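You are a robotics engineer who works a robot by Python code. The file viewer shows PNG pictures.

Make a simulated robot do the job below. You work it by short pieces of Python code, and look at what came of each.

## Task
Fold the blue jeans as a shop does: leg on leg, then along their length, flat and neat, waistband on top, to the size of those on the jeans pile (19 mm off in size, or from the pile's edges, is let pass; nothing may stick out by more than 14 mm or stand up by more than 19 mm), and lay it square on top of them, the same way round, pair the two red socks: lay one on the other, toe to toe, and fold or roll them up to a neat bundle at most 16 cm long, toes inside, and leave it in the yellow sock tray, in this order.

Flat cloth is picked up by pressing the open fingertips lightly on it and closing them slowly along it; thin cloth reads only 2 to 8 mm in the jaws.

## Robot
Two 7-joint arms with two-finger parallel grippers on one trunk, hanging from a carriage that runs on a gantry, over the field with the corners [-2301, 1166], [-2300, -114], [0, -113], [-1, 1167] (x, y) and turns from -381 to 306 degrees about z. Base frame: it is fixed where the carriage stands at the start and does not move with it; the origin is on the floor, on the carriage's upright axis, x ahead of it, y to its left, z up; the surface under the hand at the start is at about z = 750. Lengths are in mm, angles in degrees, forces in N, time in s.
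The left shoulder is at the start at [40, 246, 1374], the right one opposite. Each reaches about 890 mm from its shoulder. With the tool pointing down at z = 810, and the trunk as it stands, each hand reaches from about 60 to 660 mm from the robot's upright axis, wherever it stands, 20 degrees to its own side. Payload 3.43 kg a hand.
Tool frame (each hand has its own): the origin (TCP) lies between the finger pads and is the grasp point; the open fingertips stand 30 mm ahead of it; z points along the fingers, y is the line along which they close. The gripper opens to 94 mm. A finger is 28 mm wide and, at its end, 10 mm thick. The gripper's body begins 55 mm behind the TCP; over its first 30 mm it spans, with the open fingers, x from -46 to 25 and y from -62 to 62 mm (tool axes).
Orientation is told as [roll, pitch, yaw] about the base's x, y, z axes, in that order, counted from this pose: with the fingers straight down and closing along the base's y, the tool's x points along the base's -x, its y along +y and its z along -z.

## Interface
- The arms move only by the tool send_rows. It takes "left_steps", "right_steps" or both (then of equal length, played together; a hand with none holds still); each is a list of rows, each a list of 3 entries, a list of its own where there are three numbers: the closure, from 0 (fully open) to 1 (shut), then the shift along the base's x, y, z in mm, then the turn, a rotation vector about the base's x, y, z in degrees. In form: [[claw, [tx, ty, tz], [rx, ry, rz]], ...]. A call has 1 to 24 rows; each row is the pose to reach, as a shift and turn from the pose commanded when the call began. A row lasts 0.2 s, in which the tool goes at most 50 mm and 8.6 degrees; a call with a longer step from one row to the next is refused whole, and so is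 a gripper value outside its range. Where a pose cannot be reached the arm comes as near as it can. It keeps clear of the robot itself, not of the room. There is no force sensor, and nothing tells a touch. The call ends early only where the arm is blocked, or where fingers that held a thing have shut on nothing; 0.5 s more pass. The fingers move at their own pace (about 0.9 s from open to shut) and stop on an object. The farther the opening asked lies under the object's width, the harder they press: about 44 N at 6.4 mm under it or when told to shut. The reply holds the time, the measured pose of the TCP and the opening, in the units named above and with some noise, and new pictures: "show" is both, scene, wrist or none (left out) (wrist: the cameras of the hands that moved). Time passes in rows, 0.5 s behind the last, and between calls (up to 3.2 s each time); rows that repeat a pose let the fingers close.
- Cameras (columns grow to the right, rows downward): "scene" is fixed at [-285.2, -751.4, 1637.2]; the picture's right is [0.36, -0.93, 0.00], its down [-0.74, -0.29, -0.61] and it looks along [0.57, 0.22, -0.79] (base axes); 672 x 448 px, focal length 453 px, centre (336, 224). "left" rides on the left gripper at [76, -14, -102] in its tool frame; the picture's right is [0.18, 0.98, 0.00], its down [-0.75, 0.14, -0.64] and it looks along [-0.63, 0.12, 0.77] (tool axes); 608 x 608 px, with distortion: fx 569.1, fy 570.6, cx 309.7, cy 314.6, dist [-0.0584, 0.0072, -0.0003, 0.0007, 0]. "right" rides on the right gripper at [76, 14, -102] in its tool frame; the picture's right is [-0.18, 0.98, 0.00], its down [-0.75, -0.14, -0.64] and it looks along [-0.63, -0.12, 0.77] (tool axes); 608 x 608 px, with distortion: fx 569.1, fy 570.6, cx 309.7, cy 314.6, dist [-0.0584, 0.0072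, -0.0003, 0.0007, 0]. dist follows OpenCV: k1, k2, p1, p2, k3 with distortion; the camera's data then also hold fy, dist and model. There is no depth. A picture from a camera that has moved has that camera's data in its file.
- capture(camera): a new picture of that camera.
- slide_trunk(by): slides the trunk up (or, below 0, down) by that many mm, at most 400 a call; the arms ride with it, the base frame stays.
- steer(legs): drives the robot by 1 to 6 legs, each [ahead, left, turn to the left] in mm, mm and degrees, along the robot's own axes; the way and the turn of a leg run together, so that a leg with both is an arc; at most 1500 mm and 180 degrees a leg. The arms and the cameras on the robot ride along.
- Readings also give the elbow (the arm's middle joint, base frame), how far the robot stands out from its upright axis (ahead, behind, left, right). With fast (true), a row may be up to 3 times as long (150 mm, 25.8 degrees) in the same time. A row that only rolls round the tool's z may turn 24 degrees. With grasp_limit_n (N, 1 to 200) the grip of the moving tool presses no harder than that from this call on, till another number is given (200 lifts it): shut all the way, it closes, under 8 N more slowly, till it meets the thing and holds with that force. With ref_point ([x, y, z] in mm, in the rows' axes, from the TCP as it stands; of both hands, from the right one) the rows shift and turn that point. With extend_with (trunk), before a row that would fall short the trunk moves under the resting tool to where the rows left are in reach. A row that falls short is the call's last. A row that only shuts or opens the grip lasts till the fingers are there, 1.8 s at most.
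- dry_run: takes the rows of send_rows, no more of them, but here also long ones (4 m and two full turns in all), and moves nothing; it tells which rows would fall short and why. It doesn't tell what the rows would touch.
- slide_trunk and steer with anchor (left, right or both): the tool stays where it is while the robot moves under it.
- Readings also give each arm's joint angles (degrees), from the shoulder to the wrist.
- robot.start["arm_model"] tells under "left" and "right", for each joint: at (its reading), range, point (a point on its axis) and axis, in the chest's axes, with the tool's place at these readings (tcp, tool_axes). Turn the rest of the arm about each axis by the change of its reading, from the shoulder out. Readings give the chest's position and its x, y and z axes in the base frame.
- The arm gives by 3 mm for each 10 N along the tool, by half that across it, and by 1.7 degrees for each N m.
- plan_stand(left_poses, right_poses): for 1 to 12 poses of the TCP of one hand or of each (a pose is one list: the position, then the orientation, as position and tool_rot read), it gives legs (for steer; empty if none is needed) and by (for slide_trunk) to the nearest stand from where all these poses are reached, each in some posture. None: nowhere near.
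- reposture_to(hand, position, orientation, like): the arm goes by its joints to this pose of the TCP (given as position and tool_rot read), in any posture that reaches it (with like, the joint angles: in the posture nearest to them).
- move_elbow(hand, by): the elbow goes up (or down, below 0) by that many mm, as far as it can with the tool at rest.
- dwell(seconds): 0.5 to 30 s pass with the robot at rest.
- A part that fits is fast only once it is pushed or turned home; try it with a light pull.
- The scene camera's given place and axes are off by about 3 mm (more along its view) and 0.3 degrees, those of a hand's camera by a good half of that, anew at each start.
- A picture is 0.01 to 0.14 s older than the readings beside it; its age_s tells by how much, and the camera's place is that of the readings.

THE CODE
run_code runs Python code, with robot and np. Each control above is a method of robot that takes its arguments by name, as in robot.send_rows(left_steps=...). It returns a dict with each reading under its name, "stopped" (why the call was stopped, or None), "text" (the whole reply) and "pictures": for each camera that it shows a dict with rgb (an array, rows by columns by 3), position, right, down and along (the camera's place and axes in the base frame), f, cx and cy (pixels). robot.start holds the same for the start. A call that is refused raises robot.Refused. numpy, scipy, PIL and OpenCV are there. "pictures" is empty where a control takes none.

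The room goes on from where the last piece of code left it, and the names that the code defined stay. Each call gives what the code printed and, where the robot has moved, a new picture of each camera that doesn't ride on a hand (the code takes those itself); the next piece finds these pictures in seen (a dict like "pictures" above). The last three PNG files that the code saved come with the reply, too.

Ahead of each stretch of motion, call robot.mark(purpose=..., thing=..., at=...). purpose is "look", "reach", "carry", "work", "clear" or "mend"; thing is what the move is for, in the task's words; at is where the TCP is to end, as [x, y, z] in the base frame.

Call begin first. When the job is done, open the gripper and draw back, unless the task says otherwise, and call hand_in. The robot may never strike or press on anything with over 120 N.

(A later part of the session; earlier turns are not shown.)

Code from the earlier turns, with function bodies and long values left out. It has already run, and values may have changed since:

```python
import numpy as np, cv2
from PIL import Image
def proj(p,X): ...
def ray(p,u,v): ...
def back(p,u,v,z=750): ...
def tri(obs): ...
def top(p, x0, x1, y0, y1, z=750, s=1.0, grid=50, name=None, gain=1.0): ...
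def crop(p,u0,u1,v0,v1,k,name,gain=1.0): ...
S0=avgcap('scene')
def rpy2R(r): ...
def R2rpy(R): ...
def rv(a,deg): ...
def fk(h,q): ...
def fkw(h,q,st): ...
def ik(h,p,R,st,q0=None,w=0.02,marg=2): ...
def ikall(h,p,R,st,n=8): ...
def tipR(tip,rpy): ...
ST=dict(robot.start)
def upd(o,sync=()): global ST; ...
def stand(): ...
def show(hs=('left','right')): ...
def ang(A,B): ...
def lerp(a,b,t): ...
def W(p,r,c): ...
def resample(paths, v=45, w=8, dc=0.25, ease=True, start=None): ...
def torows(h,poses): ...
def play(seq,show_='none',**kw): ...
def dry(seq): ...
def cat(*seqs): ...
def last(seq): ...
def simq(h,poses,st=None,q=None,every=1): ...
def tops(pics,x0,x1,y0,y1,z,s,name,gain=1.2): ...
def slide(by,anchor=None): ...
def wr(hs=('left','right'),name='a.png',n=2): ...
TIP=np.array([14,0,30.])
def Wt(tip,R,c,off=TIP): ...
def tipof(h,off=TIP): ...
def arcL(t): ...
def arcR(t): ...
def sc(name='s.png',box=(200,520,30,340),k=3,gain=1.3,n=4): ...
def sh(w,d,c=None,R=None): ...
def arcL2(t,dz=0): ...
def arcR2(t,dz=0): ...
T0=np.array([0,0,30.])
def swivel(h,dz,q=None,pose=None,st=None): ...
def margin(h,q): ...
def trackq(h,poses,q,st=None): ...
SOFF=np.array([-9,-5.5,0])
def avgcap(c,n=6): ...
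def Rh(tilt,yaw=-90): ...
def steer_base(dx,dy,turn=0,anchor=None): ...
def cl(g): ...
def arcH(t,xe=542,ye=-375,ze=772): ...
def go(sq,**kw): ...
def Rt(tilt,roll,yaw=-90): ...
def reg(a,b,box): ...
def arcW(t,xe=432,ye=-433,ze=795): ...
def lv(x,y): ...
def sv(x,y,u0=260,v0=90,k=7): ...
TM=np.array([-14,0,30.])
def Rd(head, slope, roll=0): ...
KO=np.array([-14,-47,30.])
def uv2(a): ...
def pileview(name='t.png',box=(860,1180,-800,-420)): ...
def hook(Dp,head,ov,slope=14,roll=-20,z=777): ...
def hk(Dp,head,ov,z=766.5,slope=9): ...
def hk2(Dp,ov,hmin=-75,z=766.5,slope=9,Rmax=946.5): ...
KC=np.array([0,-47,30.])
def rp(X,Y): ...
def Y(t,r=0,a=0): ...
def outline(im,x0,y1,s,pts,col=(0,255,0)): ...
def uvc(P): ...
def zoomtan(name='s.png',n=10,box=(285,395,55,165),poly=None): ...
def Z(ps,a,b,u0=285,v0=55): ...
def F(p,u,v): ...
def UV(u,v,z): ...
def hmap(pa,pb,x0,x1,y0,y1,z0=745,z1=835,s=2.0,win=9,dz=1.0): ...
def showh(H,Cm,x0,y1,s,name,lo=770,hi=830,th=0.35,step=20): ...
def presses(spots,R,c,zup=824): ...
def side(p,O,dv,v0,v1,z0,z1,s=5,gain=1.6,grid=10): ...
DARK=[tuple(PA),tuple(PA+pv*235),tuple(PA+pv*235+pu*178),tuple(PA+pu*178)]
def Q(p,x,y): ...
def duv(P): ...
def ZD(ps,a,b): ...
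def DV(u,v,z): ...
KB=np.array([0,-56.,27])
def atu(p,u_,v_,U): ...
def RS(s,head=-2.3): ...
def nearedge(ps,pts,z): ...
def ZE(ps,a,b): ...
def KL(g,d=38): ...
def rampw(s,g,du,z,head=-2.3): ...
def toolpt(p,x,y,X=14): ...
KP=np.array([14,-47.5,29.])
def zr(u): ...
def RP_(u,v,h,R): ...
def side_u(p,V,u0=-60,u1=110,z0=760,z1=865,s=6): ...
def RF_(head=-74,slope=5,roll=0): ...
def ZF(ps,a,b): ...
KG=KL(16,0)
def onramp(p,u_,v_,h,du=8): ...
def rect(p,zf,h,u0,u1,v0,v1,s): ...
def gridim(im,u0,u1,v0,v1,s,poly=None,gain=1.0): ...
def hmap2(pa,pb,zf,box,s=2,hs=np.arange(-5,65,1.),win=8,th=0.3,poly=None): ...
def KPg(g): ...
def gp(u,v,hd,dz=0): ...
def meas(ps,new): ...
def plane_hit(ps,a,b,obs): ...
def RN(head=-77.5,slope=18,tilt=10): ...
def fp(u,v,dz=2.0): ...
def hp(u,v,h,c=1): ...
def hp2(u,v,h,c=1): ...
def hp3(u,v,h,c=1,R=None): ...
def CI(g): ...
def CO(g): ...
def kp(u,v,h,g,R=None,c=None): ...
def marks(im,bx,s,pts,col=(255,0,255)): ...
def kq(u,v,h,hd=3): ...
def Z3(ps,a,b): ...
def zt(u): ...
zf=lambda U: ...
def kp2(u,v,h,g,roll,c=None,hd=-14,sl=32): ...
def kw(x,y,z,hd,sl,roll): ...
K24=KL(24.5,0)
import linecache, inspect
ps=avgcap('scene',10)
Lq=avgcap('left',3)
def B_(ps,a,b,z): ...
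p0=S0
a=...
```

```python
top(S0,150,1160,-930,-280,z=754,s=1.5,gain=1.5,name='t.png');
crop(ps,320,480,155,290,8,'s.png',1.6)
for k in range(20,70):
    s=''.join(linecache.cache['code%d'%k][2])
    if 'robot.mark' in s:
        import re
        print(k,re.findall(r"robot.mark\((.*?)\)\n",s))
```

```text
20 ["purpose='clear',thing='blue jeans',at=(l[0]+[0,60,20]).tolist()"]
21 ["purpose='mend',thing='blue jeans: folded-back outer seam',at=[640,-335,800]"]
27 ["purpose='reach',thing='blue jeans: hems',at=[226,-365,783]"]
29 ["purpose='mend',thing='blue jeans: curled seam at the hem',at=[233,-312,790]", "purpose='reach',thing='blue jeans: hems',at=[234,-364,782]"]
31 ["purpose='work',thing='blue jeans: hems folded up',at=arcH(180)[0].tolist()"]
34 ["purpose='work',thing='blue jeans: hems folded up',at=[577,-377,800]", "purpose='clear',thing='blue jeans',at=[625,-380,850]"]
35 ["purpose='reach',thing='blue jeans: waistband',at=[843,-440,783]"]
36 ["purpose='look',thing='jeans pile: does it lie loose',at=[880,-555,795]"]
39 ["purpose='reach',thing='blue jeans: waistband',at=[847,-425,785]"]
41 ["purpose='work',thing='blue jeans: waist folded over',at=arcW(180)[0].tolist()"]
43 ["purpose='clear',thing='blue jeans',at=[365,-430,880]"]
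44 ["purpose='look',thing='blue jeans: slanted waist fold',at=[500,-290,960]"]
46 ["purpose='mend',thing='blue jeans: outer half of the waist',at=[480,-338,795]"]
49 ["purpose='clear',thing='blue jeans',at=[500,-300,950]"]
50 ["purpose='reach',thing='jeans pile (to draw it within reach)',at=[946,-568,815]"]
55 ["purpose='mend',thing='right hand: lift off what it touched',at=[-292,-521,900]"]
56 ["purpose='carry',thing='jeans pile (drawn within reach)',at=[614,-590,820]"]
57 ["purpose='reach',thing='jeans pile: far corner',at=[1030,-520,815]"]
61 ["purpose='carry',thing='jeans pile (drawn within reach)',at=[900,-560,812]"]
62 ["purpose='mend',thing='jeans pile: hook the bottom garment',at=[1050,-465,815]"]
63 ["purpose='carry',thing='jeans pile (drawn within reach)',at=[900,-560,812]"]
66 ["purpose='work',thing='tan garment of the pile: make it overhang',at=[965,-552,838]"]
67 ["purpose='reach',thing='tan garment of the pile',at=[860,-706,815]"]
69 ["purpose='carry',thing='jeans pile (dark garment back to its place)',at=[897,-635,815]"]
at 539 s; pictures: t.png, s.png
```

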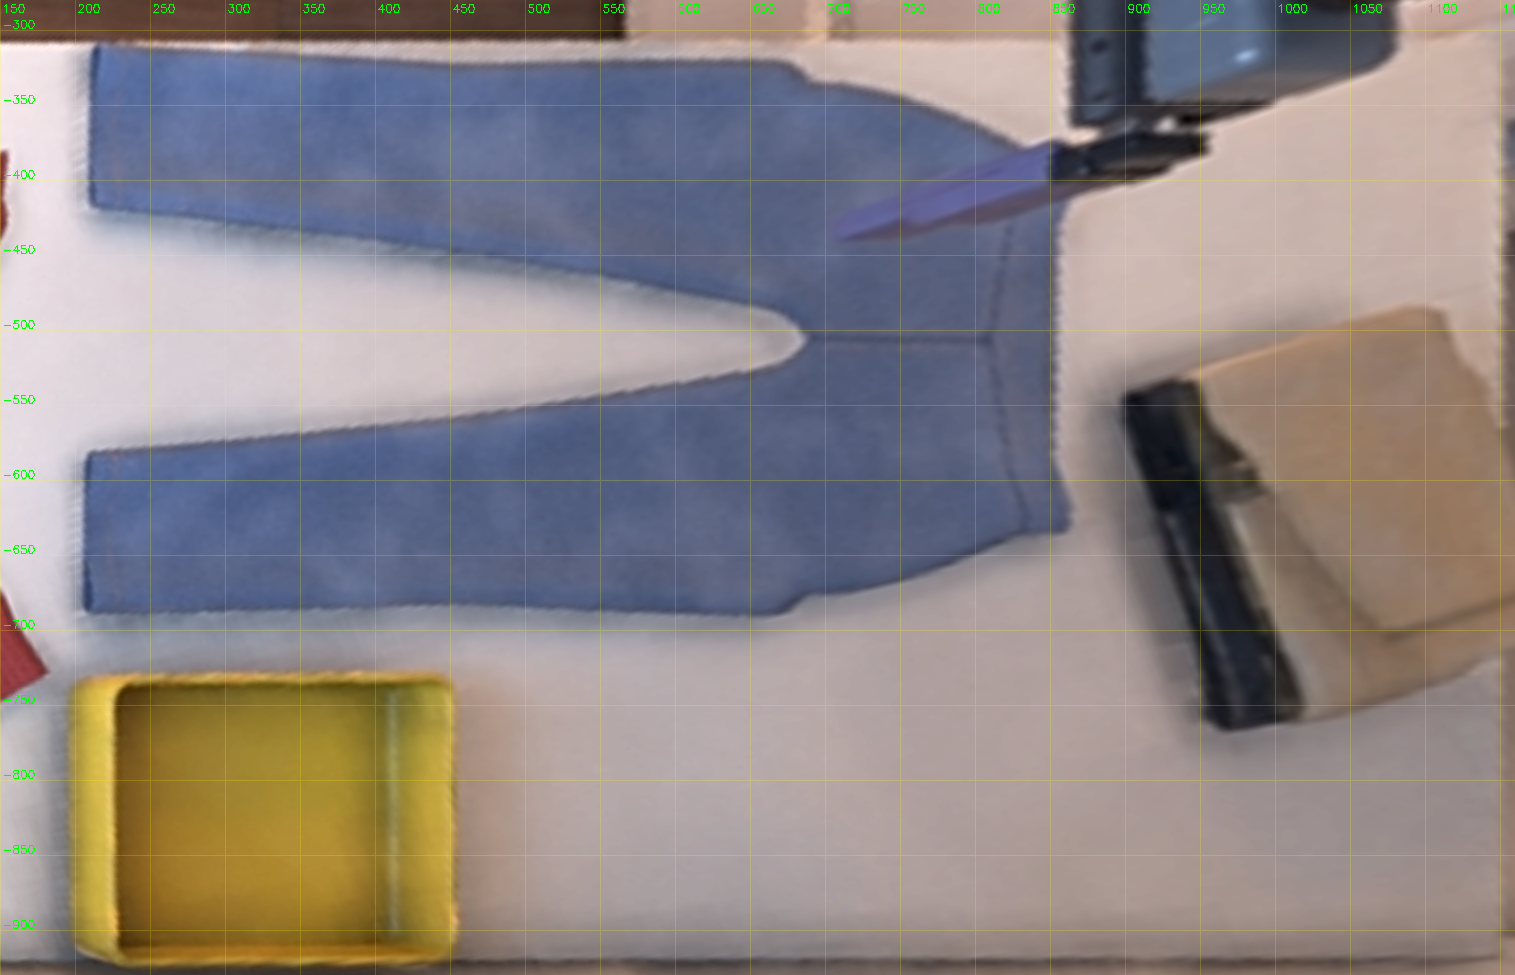

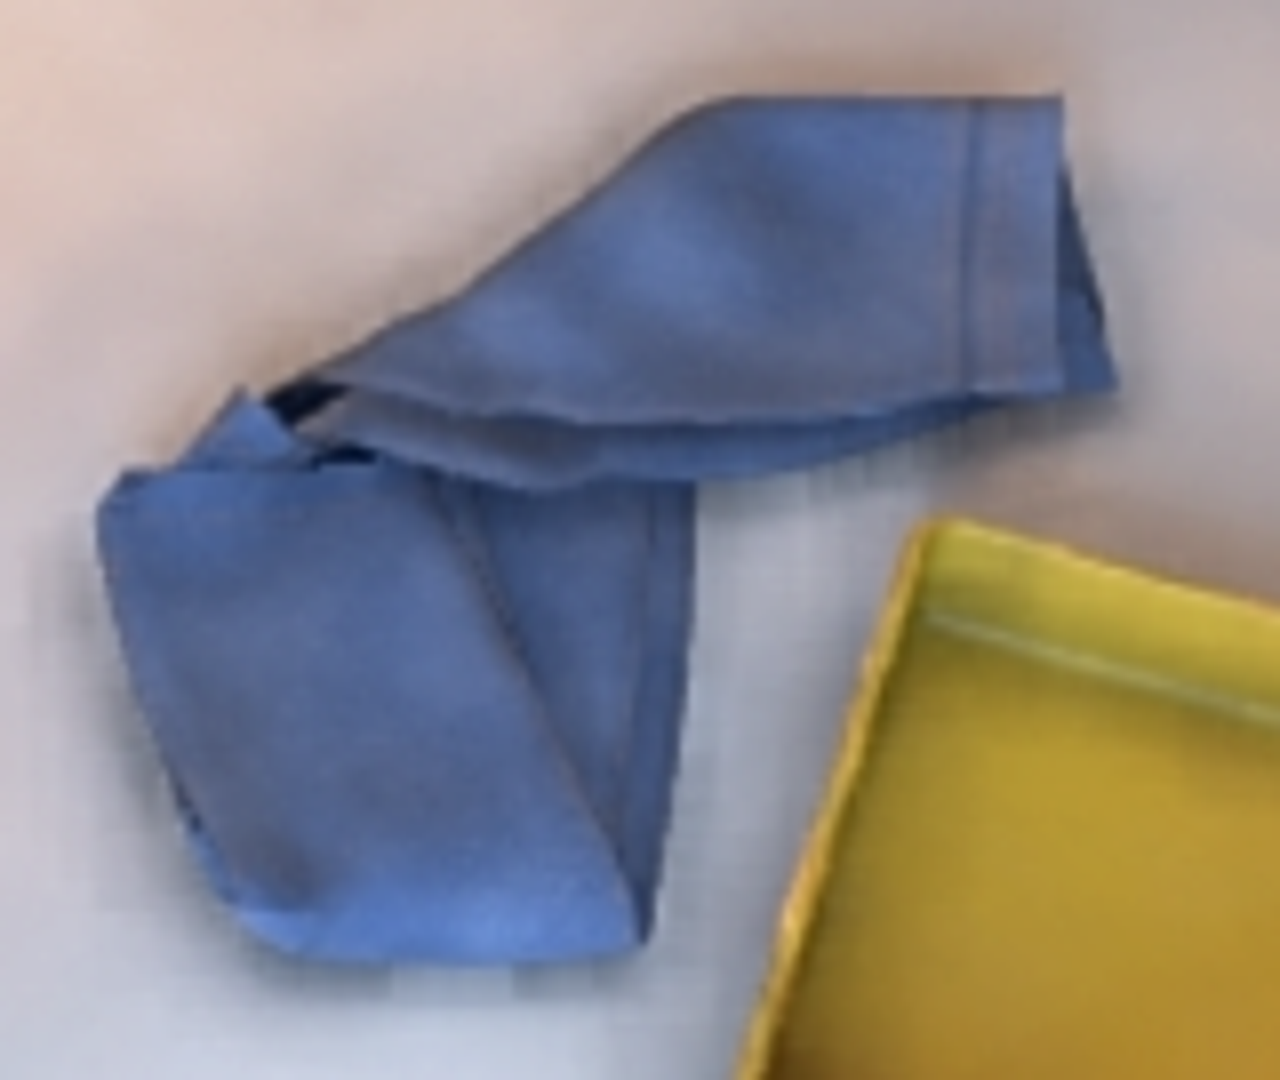

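```python
DEL=11.5
def RTn(psi,s,d=None):
    a=np.radians(psi-90);return rv([np.cos(a),np.sin(a),0],-s)@Rd(psi-(DEL if d is None else d),0,-90)
print(ang(RTn(12.5,14,8.5),RS(14,4)),tipof('left',K24))
wps=[Wt((901,-617,797),RTn(15,7),1,K24),Wt((897,-608,825),RTn(12,2),1,K24),Wt((865,-545,835),RTn(-6,0),1,K24),Wt((795,-465,835),RTn(-34,0),1,K24),Wt((690,-400,830),RTn(-63,0),1,K24),Wt((580,-368,818),RTn(-84,1),1,K24),Wt((520,-362,790),RTn(-90,3),1,K24)]
sq=resample({'left':wps},v=[6,16,30,32,32,30,22],w=7)
nx=resample({'left':[Wt((518,-365,762),RTn(-90,5),1,K24),Wt((518,-365,762),RTn(-90,5),0,KC),Wt((518,-365,760),RTn(-90,28),0,KC),Wt((518,-300,760),RTn(-90,28),0,KC)]},v=9,start=last(sq))
simq('left',cat(sq,nx)['left'],every=3);dry(cat(sq,nx))
```

```text
0.0 [ 906.5440509  -616.82039792  795.48735331]
left 0 [ 874. -618.  812.] 0.0 0.0 [  99.   69. -120.   46.  -51.  -60.   67.] [ 532. -353.  968.]
left 3 [ 859. -588.  841.] 0.0 0.0 [ 110.   90. -127.   75.   -6.  -75.   23.] [ 576. -240.  951.]
left 6 [ 820. -511.  847.] 0.0 0.0 [  89.  114. -112.  100.   28.  -56.   -7.] [573. -99. 950.]
left 9 [ 773. -442.  847.] 0.0 0.0 [  82.  133. -112.  113.   31.  -28.   -6.] [531.   3. 979.]
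left 12 [ 706. -390.  844.] 0.0 0.0 [  76.  145. -116.  118.   35.    2.   -5.] [ 485.   56. 1011.]
left 15 [ 628. -353.  836.] 0.0 0.0 [  61.  145. -124.  120.   54.   23.   -2.] [ 482.   39. 1072.]
left 18 [ 556. -336.  818.] 0.0 0.0 [  57.  144. -130.  125.   58.   35.   -7.] [ 482.   30. 1087.]
left 21 [ 526. -334.  800.] 0.0 0.0 [  56.  143. -132.  128.   57.   37.  -12.] [ 488.   22. 1087.]
left 24 [ 524. -337.  779.] 0.0 0.0 [  57.  140. -134.  127.   56.   35.  -14.] [ 498.   15. 1078.]
left 27 [ 524. -339.  804.] 0.0 0.0 [  54.  143. -130.  129.   56.   35.  -11.] [ 486.   18. 1098.]
left 30 [ 524. -355.  814.] 0.0 0.0 [  30.  145. -115.  133.   55.   28.   -2.] [ 474.  -58. 1181.]
left 33 [ 524. -343.  815.] 0.0 0.0 [  14.  145. -113.  134.   63.   27.    3.] [ 467. -124. 1211.]
left 36 [ 524. -318.  815.] 0.0 0.0 [  14.  145. -118.  133.   66.   30.    1.] [ 466. -120. 1211.]
left 39 [ 524. -296.  815.] 0.0 0.0 [  15.  145. -123.  133.   68.   33.   -0.] [ 466. -114. 1210.]
dry 40 every row is in reach
at 539 s; pictures: scene
```

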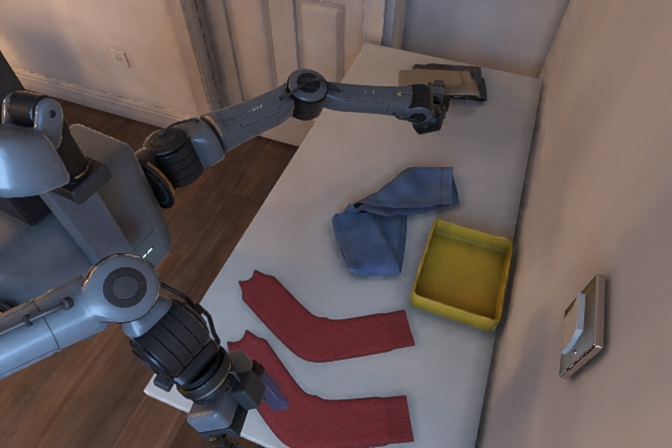

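```python
print(fkw('left',ST['left_joint angles'],stand())[2].round()); print(fkw('right',ST['right_joint angles'],stand())[2].round())
for th,z in ((-96,961),(-96,1100),(-96,1200),(-85,961),(-85,1100),(-75,961),(-75,1100)):
    st=(0,-110,z,th)
    q=ik('left',*sq['left'][6][:2],st,np.array([89,114,-112,100,28,-56,-7]))[0]
    w,mm,ez,qs=trackq('left',cat(sq,nx)['left'][6:],q,st)
    print(th,z,round(w,1),round(mm),qs[0].round(),qs[17].round(),qs[-1].round())
```

```text
[[ 170. -168.  961.]
 [ 242. -176.  961.]
 [ 333. -222.  967.]
 [ 532. -354.  968.]
 [ 664. -602.  918.]
 [ 694. -629.  851.]
 [ 748. -626.  840.]]
[[-175. -132.  961.]
 [-247. -124.  961.]
 [-295. -168. 1039.]
 [-382. -292. 1225.]
 [-139. -439. 1198.]
 [-153. -496. 1146.]
 [-161. -526. 1101.]]
-96 961 0.0 2 [  89.  114. -112.  100.   28.  -56.   -6.] [  57.  141. -134.  126.   56.   36.  -13.] [  15.  145. -122.  132.   68.   33.    0.]
-96 1100 42.7 2 [  77.   97. -131.   86.   44.  -61.   11.] [  45.  107. -145.  111.   82.   20.  -13.] [  32.  123. -134.  122.   64.   24.  -13.]
-96 1200 28.2 2 [  56.   82. -127.   71.   36.  -67.   37.] [-62.  62. -25.  86.  79.  29. -11.] [  32.   97. -145.  106.   82.   11.  -10.]
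-85 961 0.1 2 [  90.   96. -112.   95.   25.  -59.   -4.] [  70.  136. -122.  129.   32.   31.  -19.] [  16.  145. -100.  135.   53.   28.    0.]
-85 1100 0.0 4 [  74.   82. -122.   81.   40.  -61.    9.] [  51.   97. -142.  107.   80.   20.  -15.] [  38.  124. -116.  126.   40.   22.  -17.]
-75 961 0.0 8 [  88.   79. -109.   89.   21.  -60.   -0.] [  73.  122. -116.  128.   26.   25.  -19.] [ 64. 136. -88. 136.  -5.  25.  -6.]
-75 1100 0.0 14 [  73.   68. -115.   75.   35.  -60.    8.] [  59.   94. -133.  109.   62.   22.  -18.] [  55.  118. -109.  126.   16.   19.  -20.]
at 539 s; pictures: none, as the robot has not moved
```

```python
robot.mark(purpose='carry',thing='tan jeans of the pile (carrier for the blue jeans)',at=[540,-337,775])
wps=[Wt((901,-617,797),RTn(15,7),1,K24),Wt((897,-608,825),RTn(12,2),1,K24),Wt((865,-545,835),RTn(-6,0),1,K24),Wt((795,-465,835),RTn(-34,0),1,K24),Wt((700,-400,828),RTn(-63,0),1,K24),Wt((595,-368,812),RTn(-84,1),1,K24),Wt((535,-364,780),RTn(-90,3),1,K24)]
sq=resample({'left':wps},v=[6,16,30,32,32,30,20],w=7)
go(sq);show(['left']);print(tipof('left',K24))
ps=avgcap('scene',10)
top(ps,300,760,-640,-260,z=795,s=3,gain=1.5,name='t.png');crop(ps,240,420,130,290,7,'s.png',1.4)
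```

```text
dry 22 every row is in reach
t 544.0 stopped None stand [-2.000e-01 -1.100e+02  9.607e+02 -9.610e+01]
  left [540.9, -334.8, 794.3] [86.9, -0.7, 168.5] gap 24.5 err [-0.1  0.5  0.5] q [49.6, 135.4, -133.4, 122.9, 69.2, 34.1, -6.8] el [513.0, -18.0, 1090.0]
[ 534.89392682 -363.47181133  780.44659536]
at 544 s; pictures: scene, t.png, s.png
```

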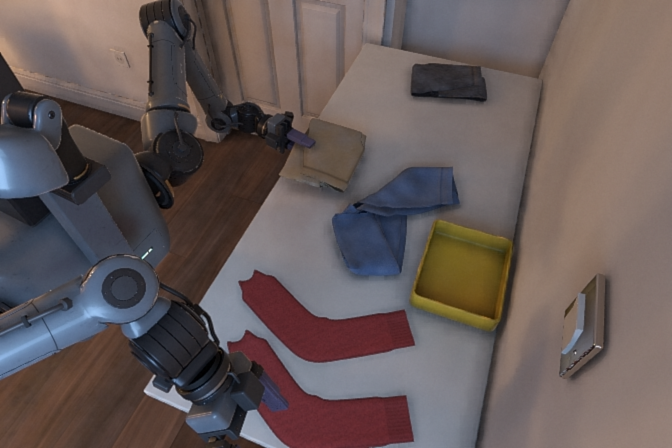

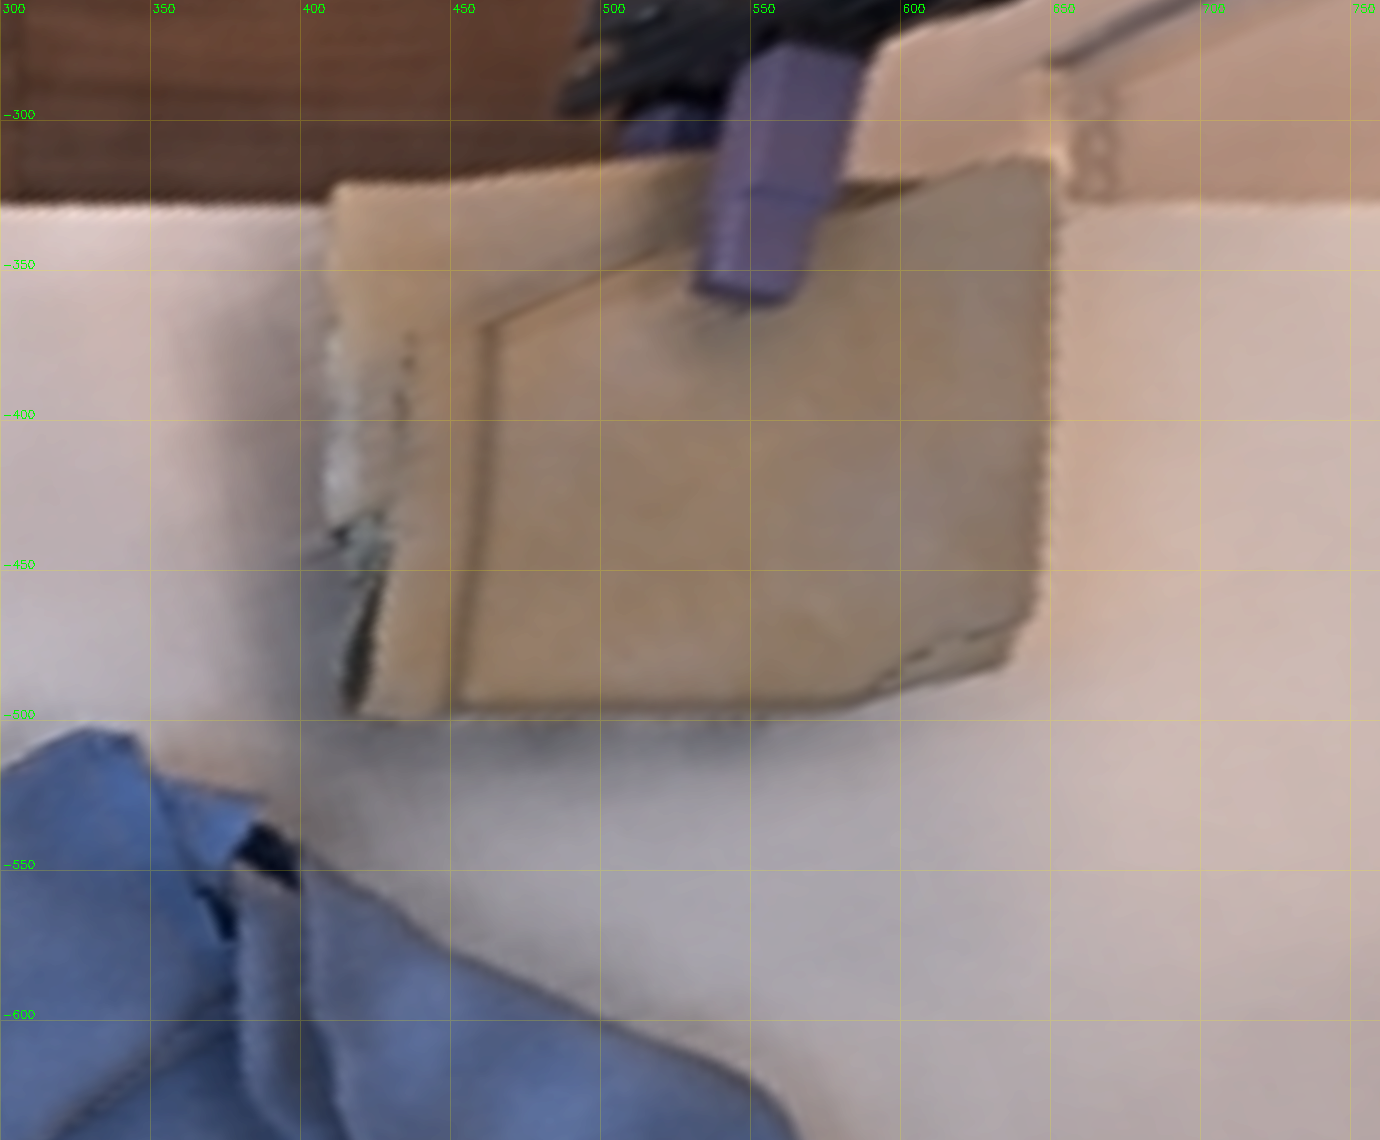

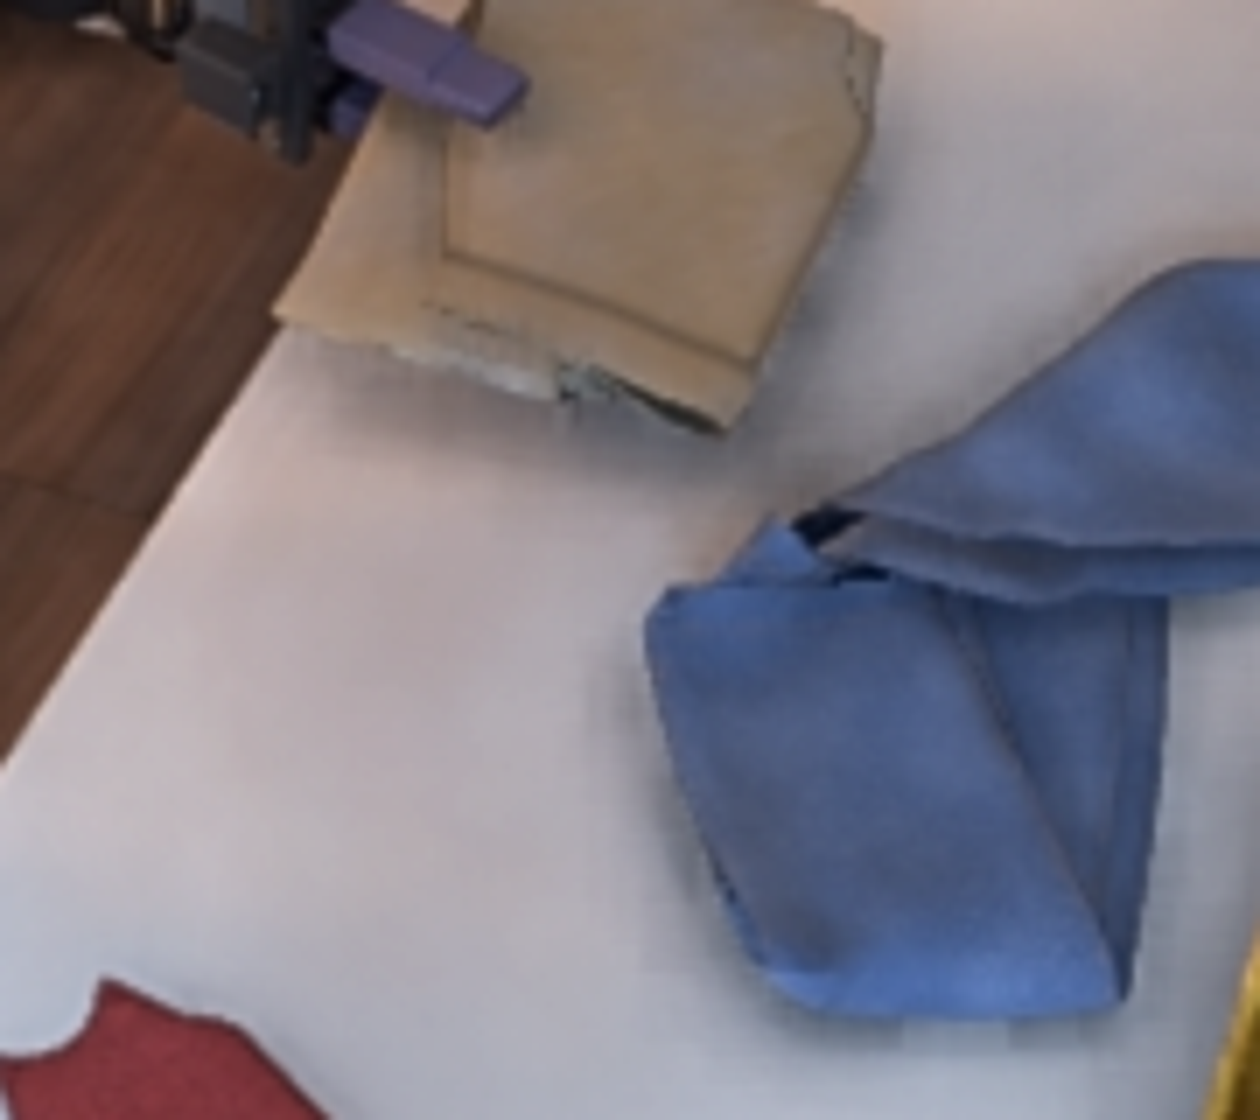

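```python
def KU(g): return np.array([0,-g/2-9.2,30.])   # lower finger's outer tip edge
s1=resample({'left':[Wt((535,-364,762.8),RTn(-90,3),1,K24)]},v=7)
go(s1);robot.mark(purpose='clear',thing='tan jeans of the pile',at=[545,-280,830])
s2=resample({'left':[Wt((535,-364,762.8),RTn(-90,3),cl(27),KL(27,0))]},ease=False)
s2=cat(s2,resample({'left':[Wt((535,-364,762.5),RTn(-90,4),cl(40),KL(40,0)),Wt((535,-364,762),RTn(-90,6),cl(60),KL(60,0))]},dc=0.07,ease=False,start=last(s2)))
go(s2);show(['left']);print(tipof('left',KU(ST['left_finger_gap'])))
pA=avgcap('scene',8);lA=avgcap('left',2)
s3=resample({'left':[Wt((535,-362,752.6),RTn(-90,16),cl(60),KU(60)),Wt((535,-357,752.8),RTn(-90,28),cl(60),KU(60))]},w=4)
go(s3);show(['left']);print(tipof('left',KU(ST['left_finger_gap'])))
pB=avgcap('scene',8);lB=avgcap('left',2)
tops([pA,pB],390,680,-530,-270,770,3,'t.png',1.5)
Image.fromarray(np.hstack([np.clip(255*(np.rot90(p['rgb'],1)/255.)**0.7,0,255).astype(np.uint8) for p in (lA,lB)])).save('a.png')
```

```text
dry 4 every row is in reach
dry 8 every row is in reach
t 547.1 stopped None stand [ 1.000e-01 -1.101e+02  9.605e+02 -9.610e+01]
  left [541.6, -338.0, 795.1] [84.3, -1.2, 168.4] gap 60.1 err [ 0.6 -0.1  0.2] q [46.7, 136.1, -130.7, 123.8, 67.2, 33.2, -6.2] el [510.0, -24.0, 1102.0]
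[ 535.51900578 -363.24626184  753.07369547]
dry 7 every row is in reach
t 549.0 stopped None stand [-1.000e-01 -1.099e+02  9.602e+02 -9.610e+01]
  left [541.4, -349.8, 801.5] [62.6, -5.3, 169.8] gap 60.5 err [ 0.4 -0.4  0.3] q [15.2, 141.5, -111.4, 129.1, 63.0, 25.6, 4.2] el [481.0, -125.0, 1195.0]
[ 535.45919677 -357.34682747  752.87845383]
at 549 s; pictures: scene, t.png, a.png
```

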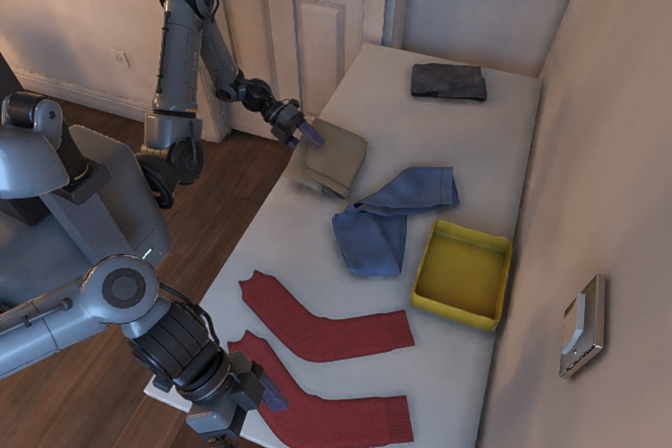

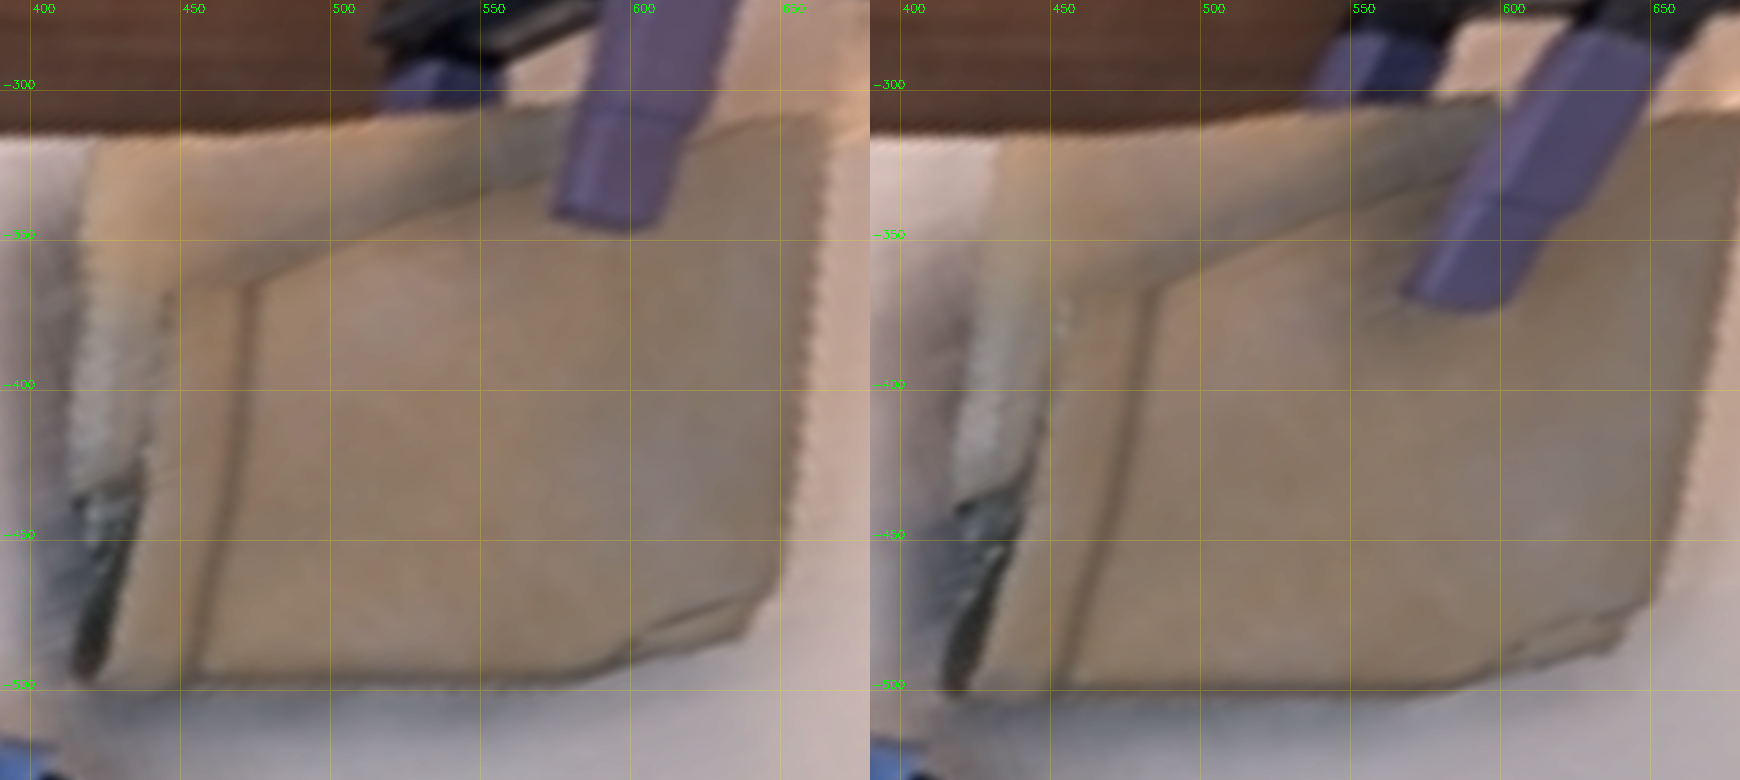

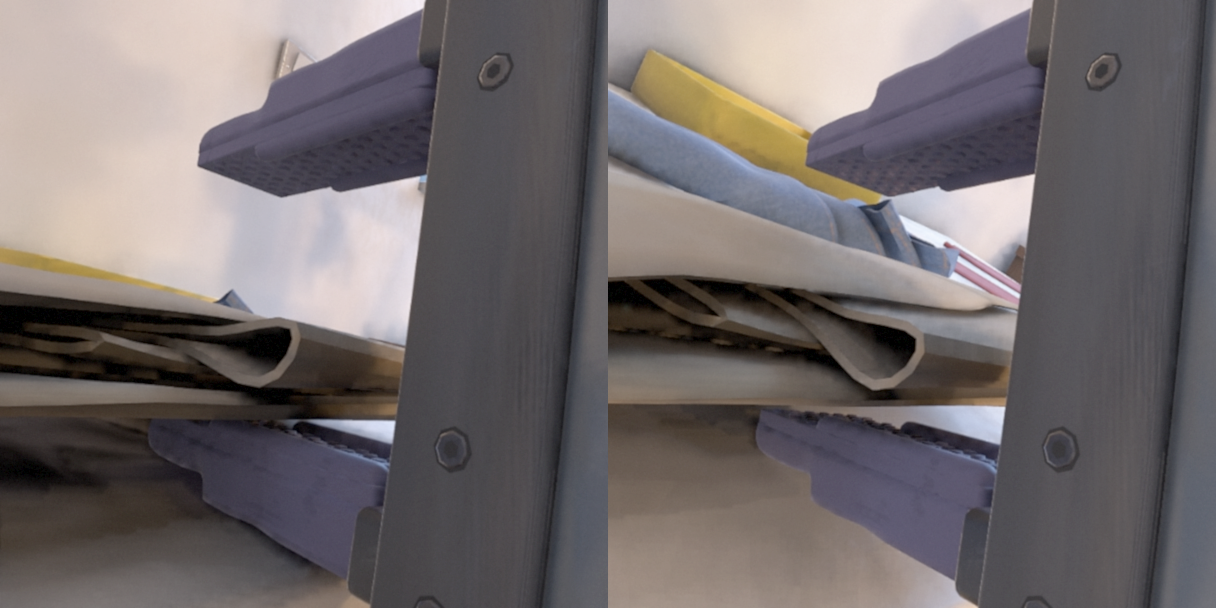

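```python
s4=resample({'left':[Wt((535,-330,752.8),RTn(-90,28),cl(60),KU(60))]},v=8)
go(s4);pC=avgcap('scene',8);lC=avgcap('left',2)
s5=resample({'left':[Wt((535,-296,752.8),RTn(-90,28),cl(60),KU(60)),Wt((537,-283,765),RTn(-90,30),cl(60),KU(60))]},v=[8,14])
go(s5);show(['left']);pD=avgcap('scene',10);lD=avgcap('left',2)
tops([pC,pD],390,680,-530,-270,770,3,'t.png',1.5)
Image.fromarray(np.hstack([np.clip(255*(np.rot90(p['rgb'],1)/255.)**0.7,0,255).astype(np.uint8) for p in (lC,lD)])).save('a.png')
```

```text
dry 5 every row is in reach
dry 7 every row is in reach
t 552.3 stopped None stand [-1.000e-01 -1.099e+02  9.609e+02 -9.610e+01]
  left [543.4, -277.1, 814.1] [60.8, -5.9, 170.0] gap 60.5 err [0.4 0.  0.5] q [13.5, 142.8, -124.8, 127.5, 72.5, 34.9, 3.6] el [473.0, -123.0, 1204.0]
at 552 s; pictures: scene, t.png, a.png
```

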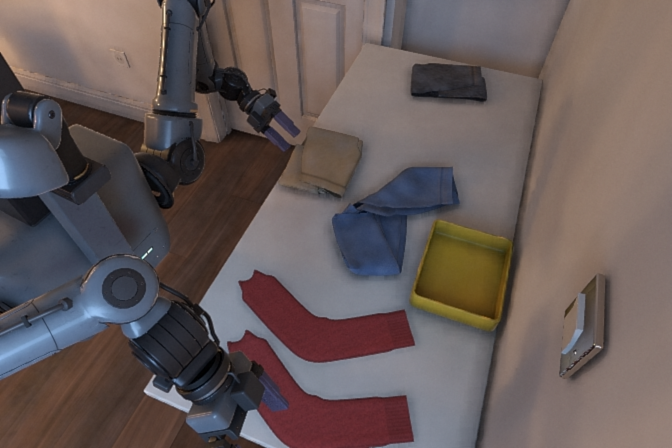

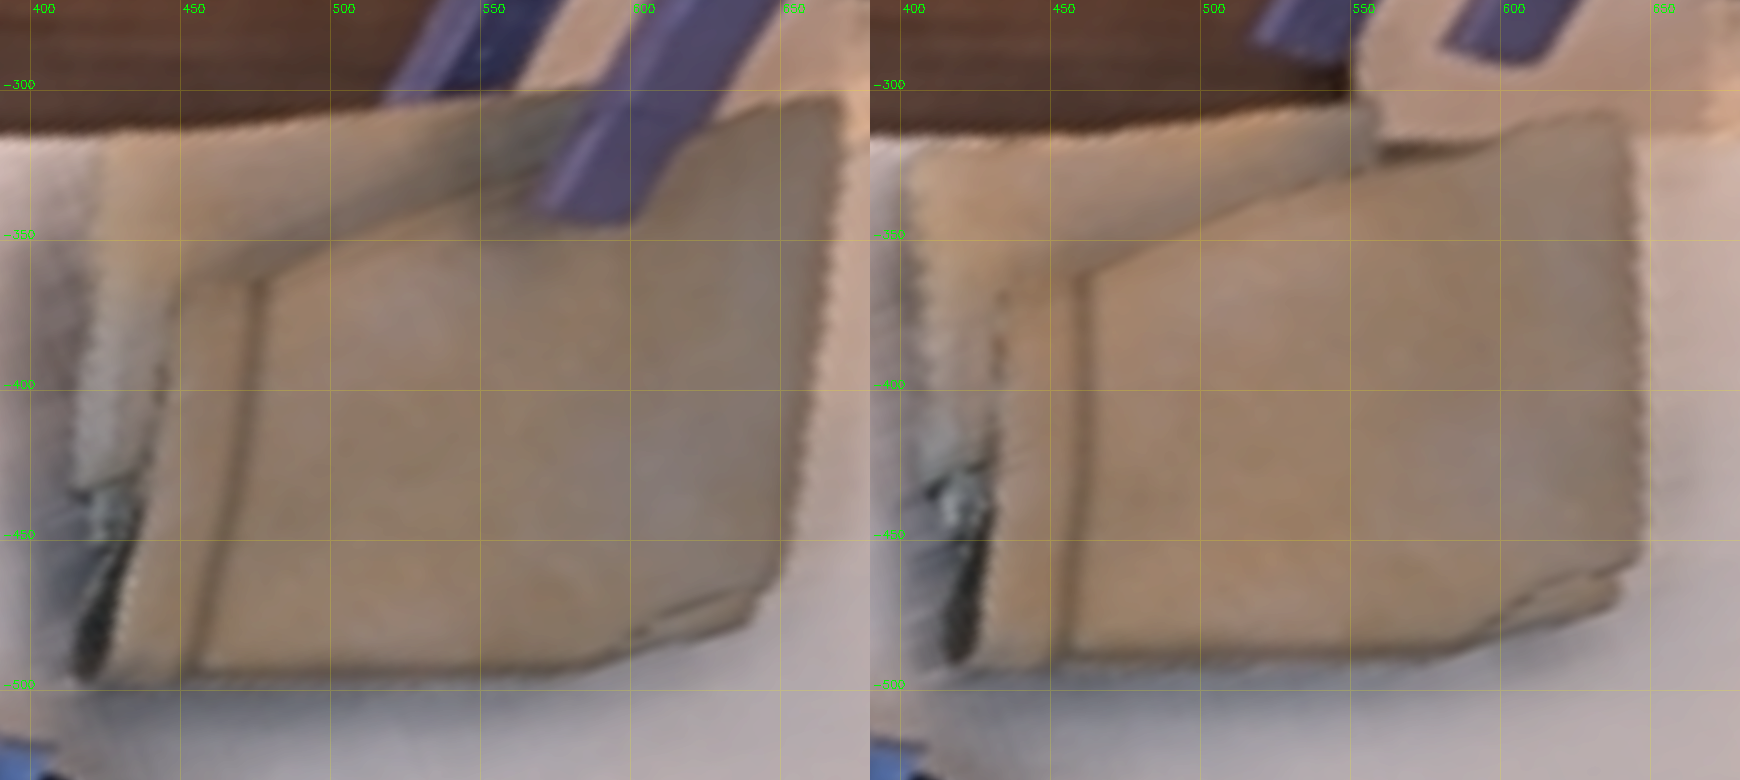

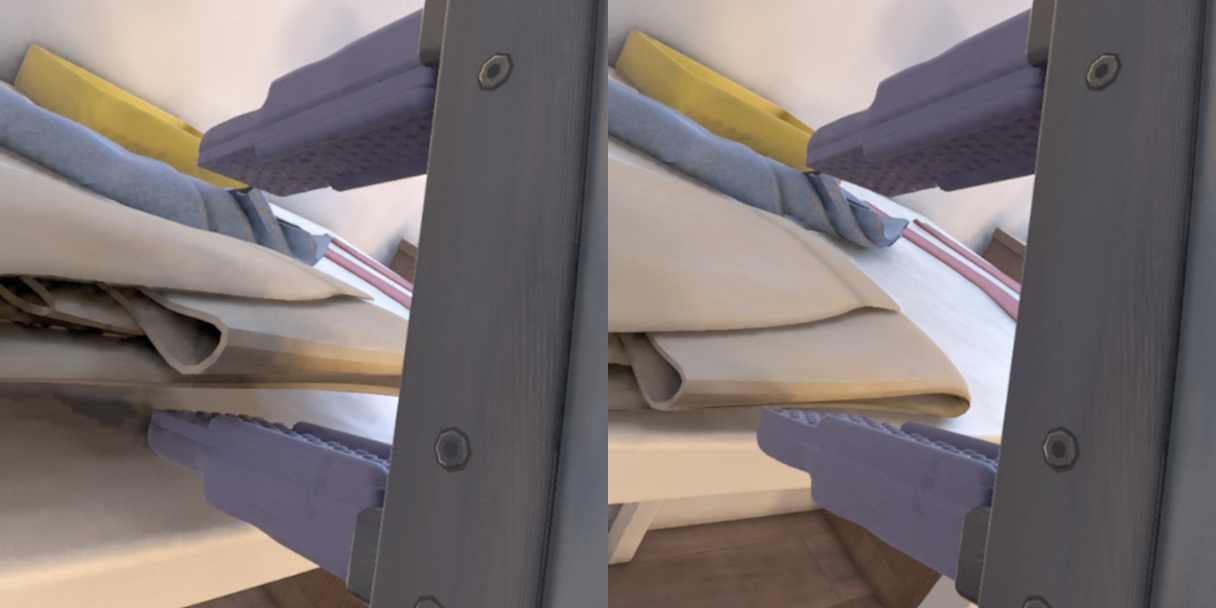

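```python
lD=avgcap('left',6)
a=np.rot90(lD['rgb'],1)[90:290,120:340];Image.fromarray(a).resize((1320,1200),Image.BICUBIC).save('a.png')
top(pD,200,520,-720,-440,z=762,s=4,gain=1.6,name='t.png');
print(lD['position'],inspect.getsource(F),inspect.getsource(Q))
```

```text
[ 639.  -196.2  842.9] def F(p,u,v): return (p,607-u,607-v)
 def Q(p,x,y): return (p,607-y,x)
at 552 s; pictures: a.png, t.png
```

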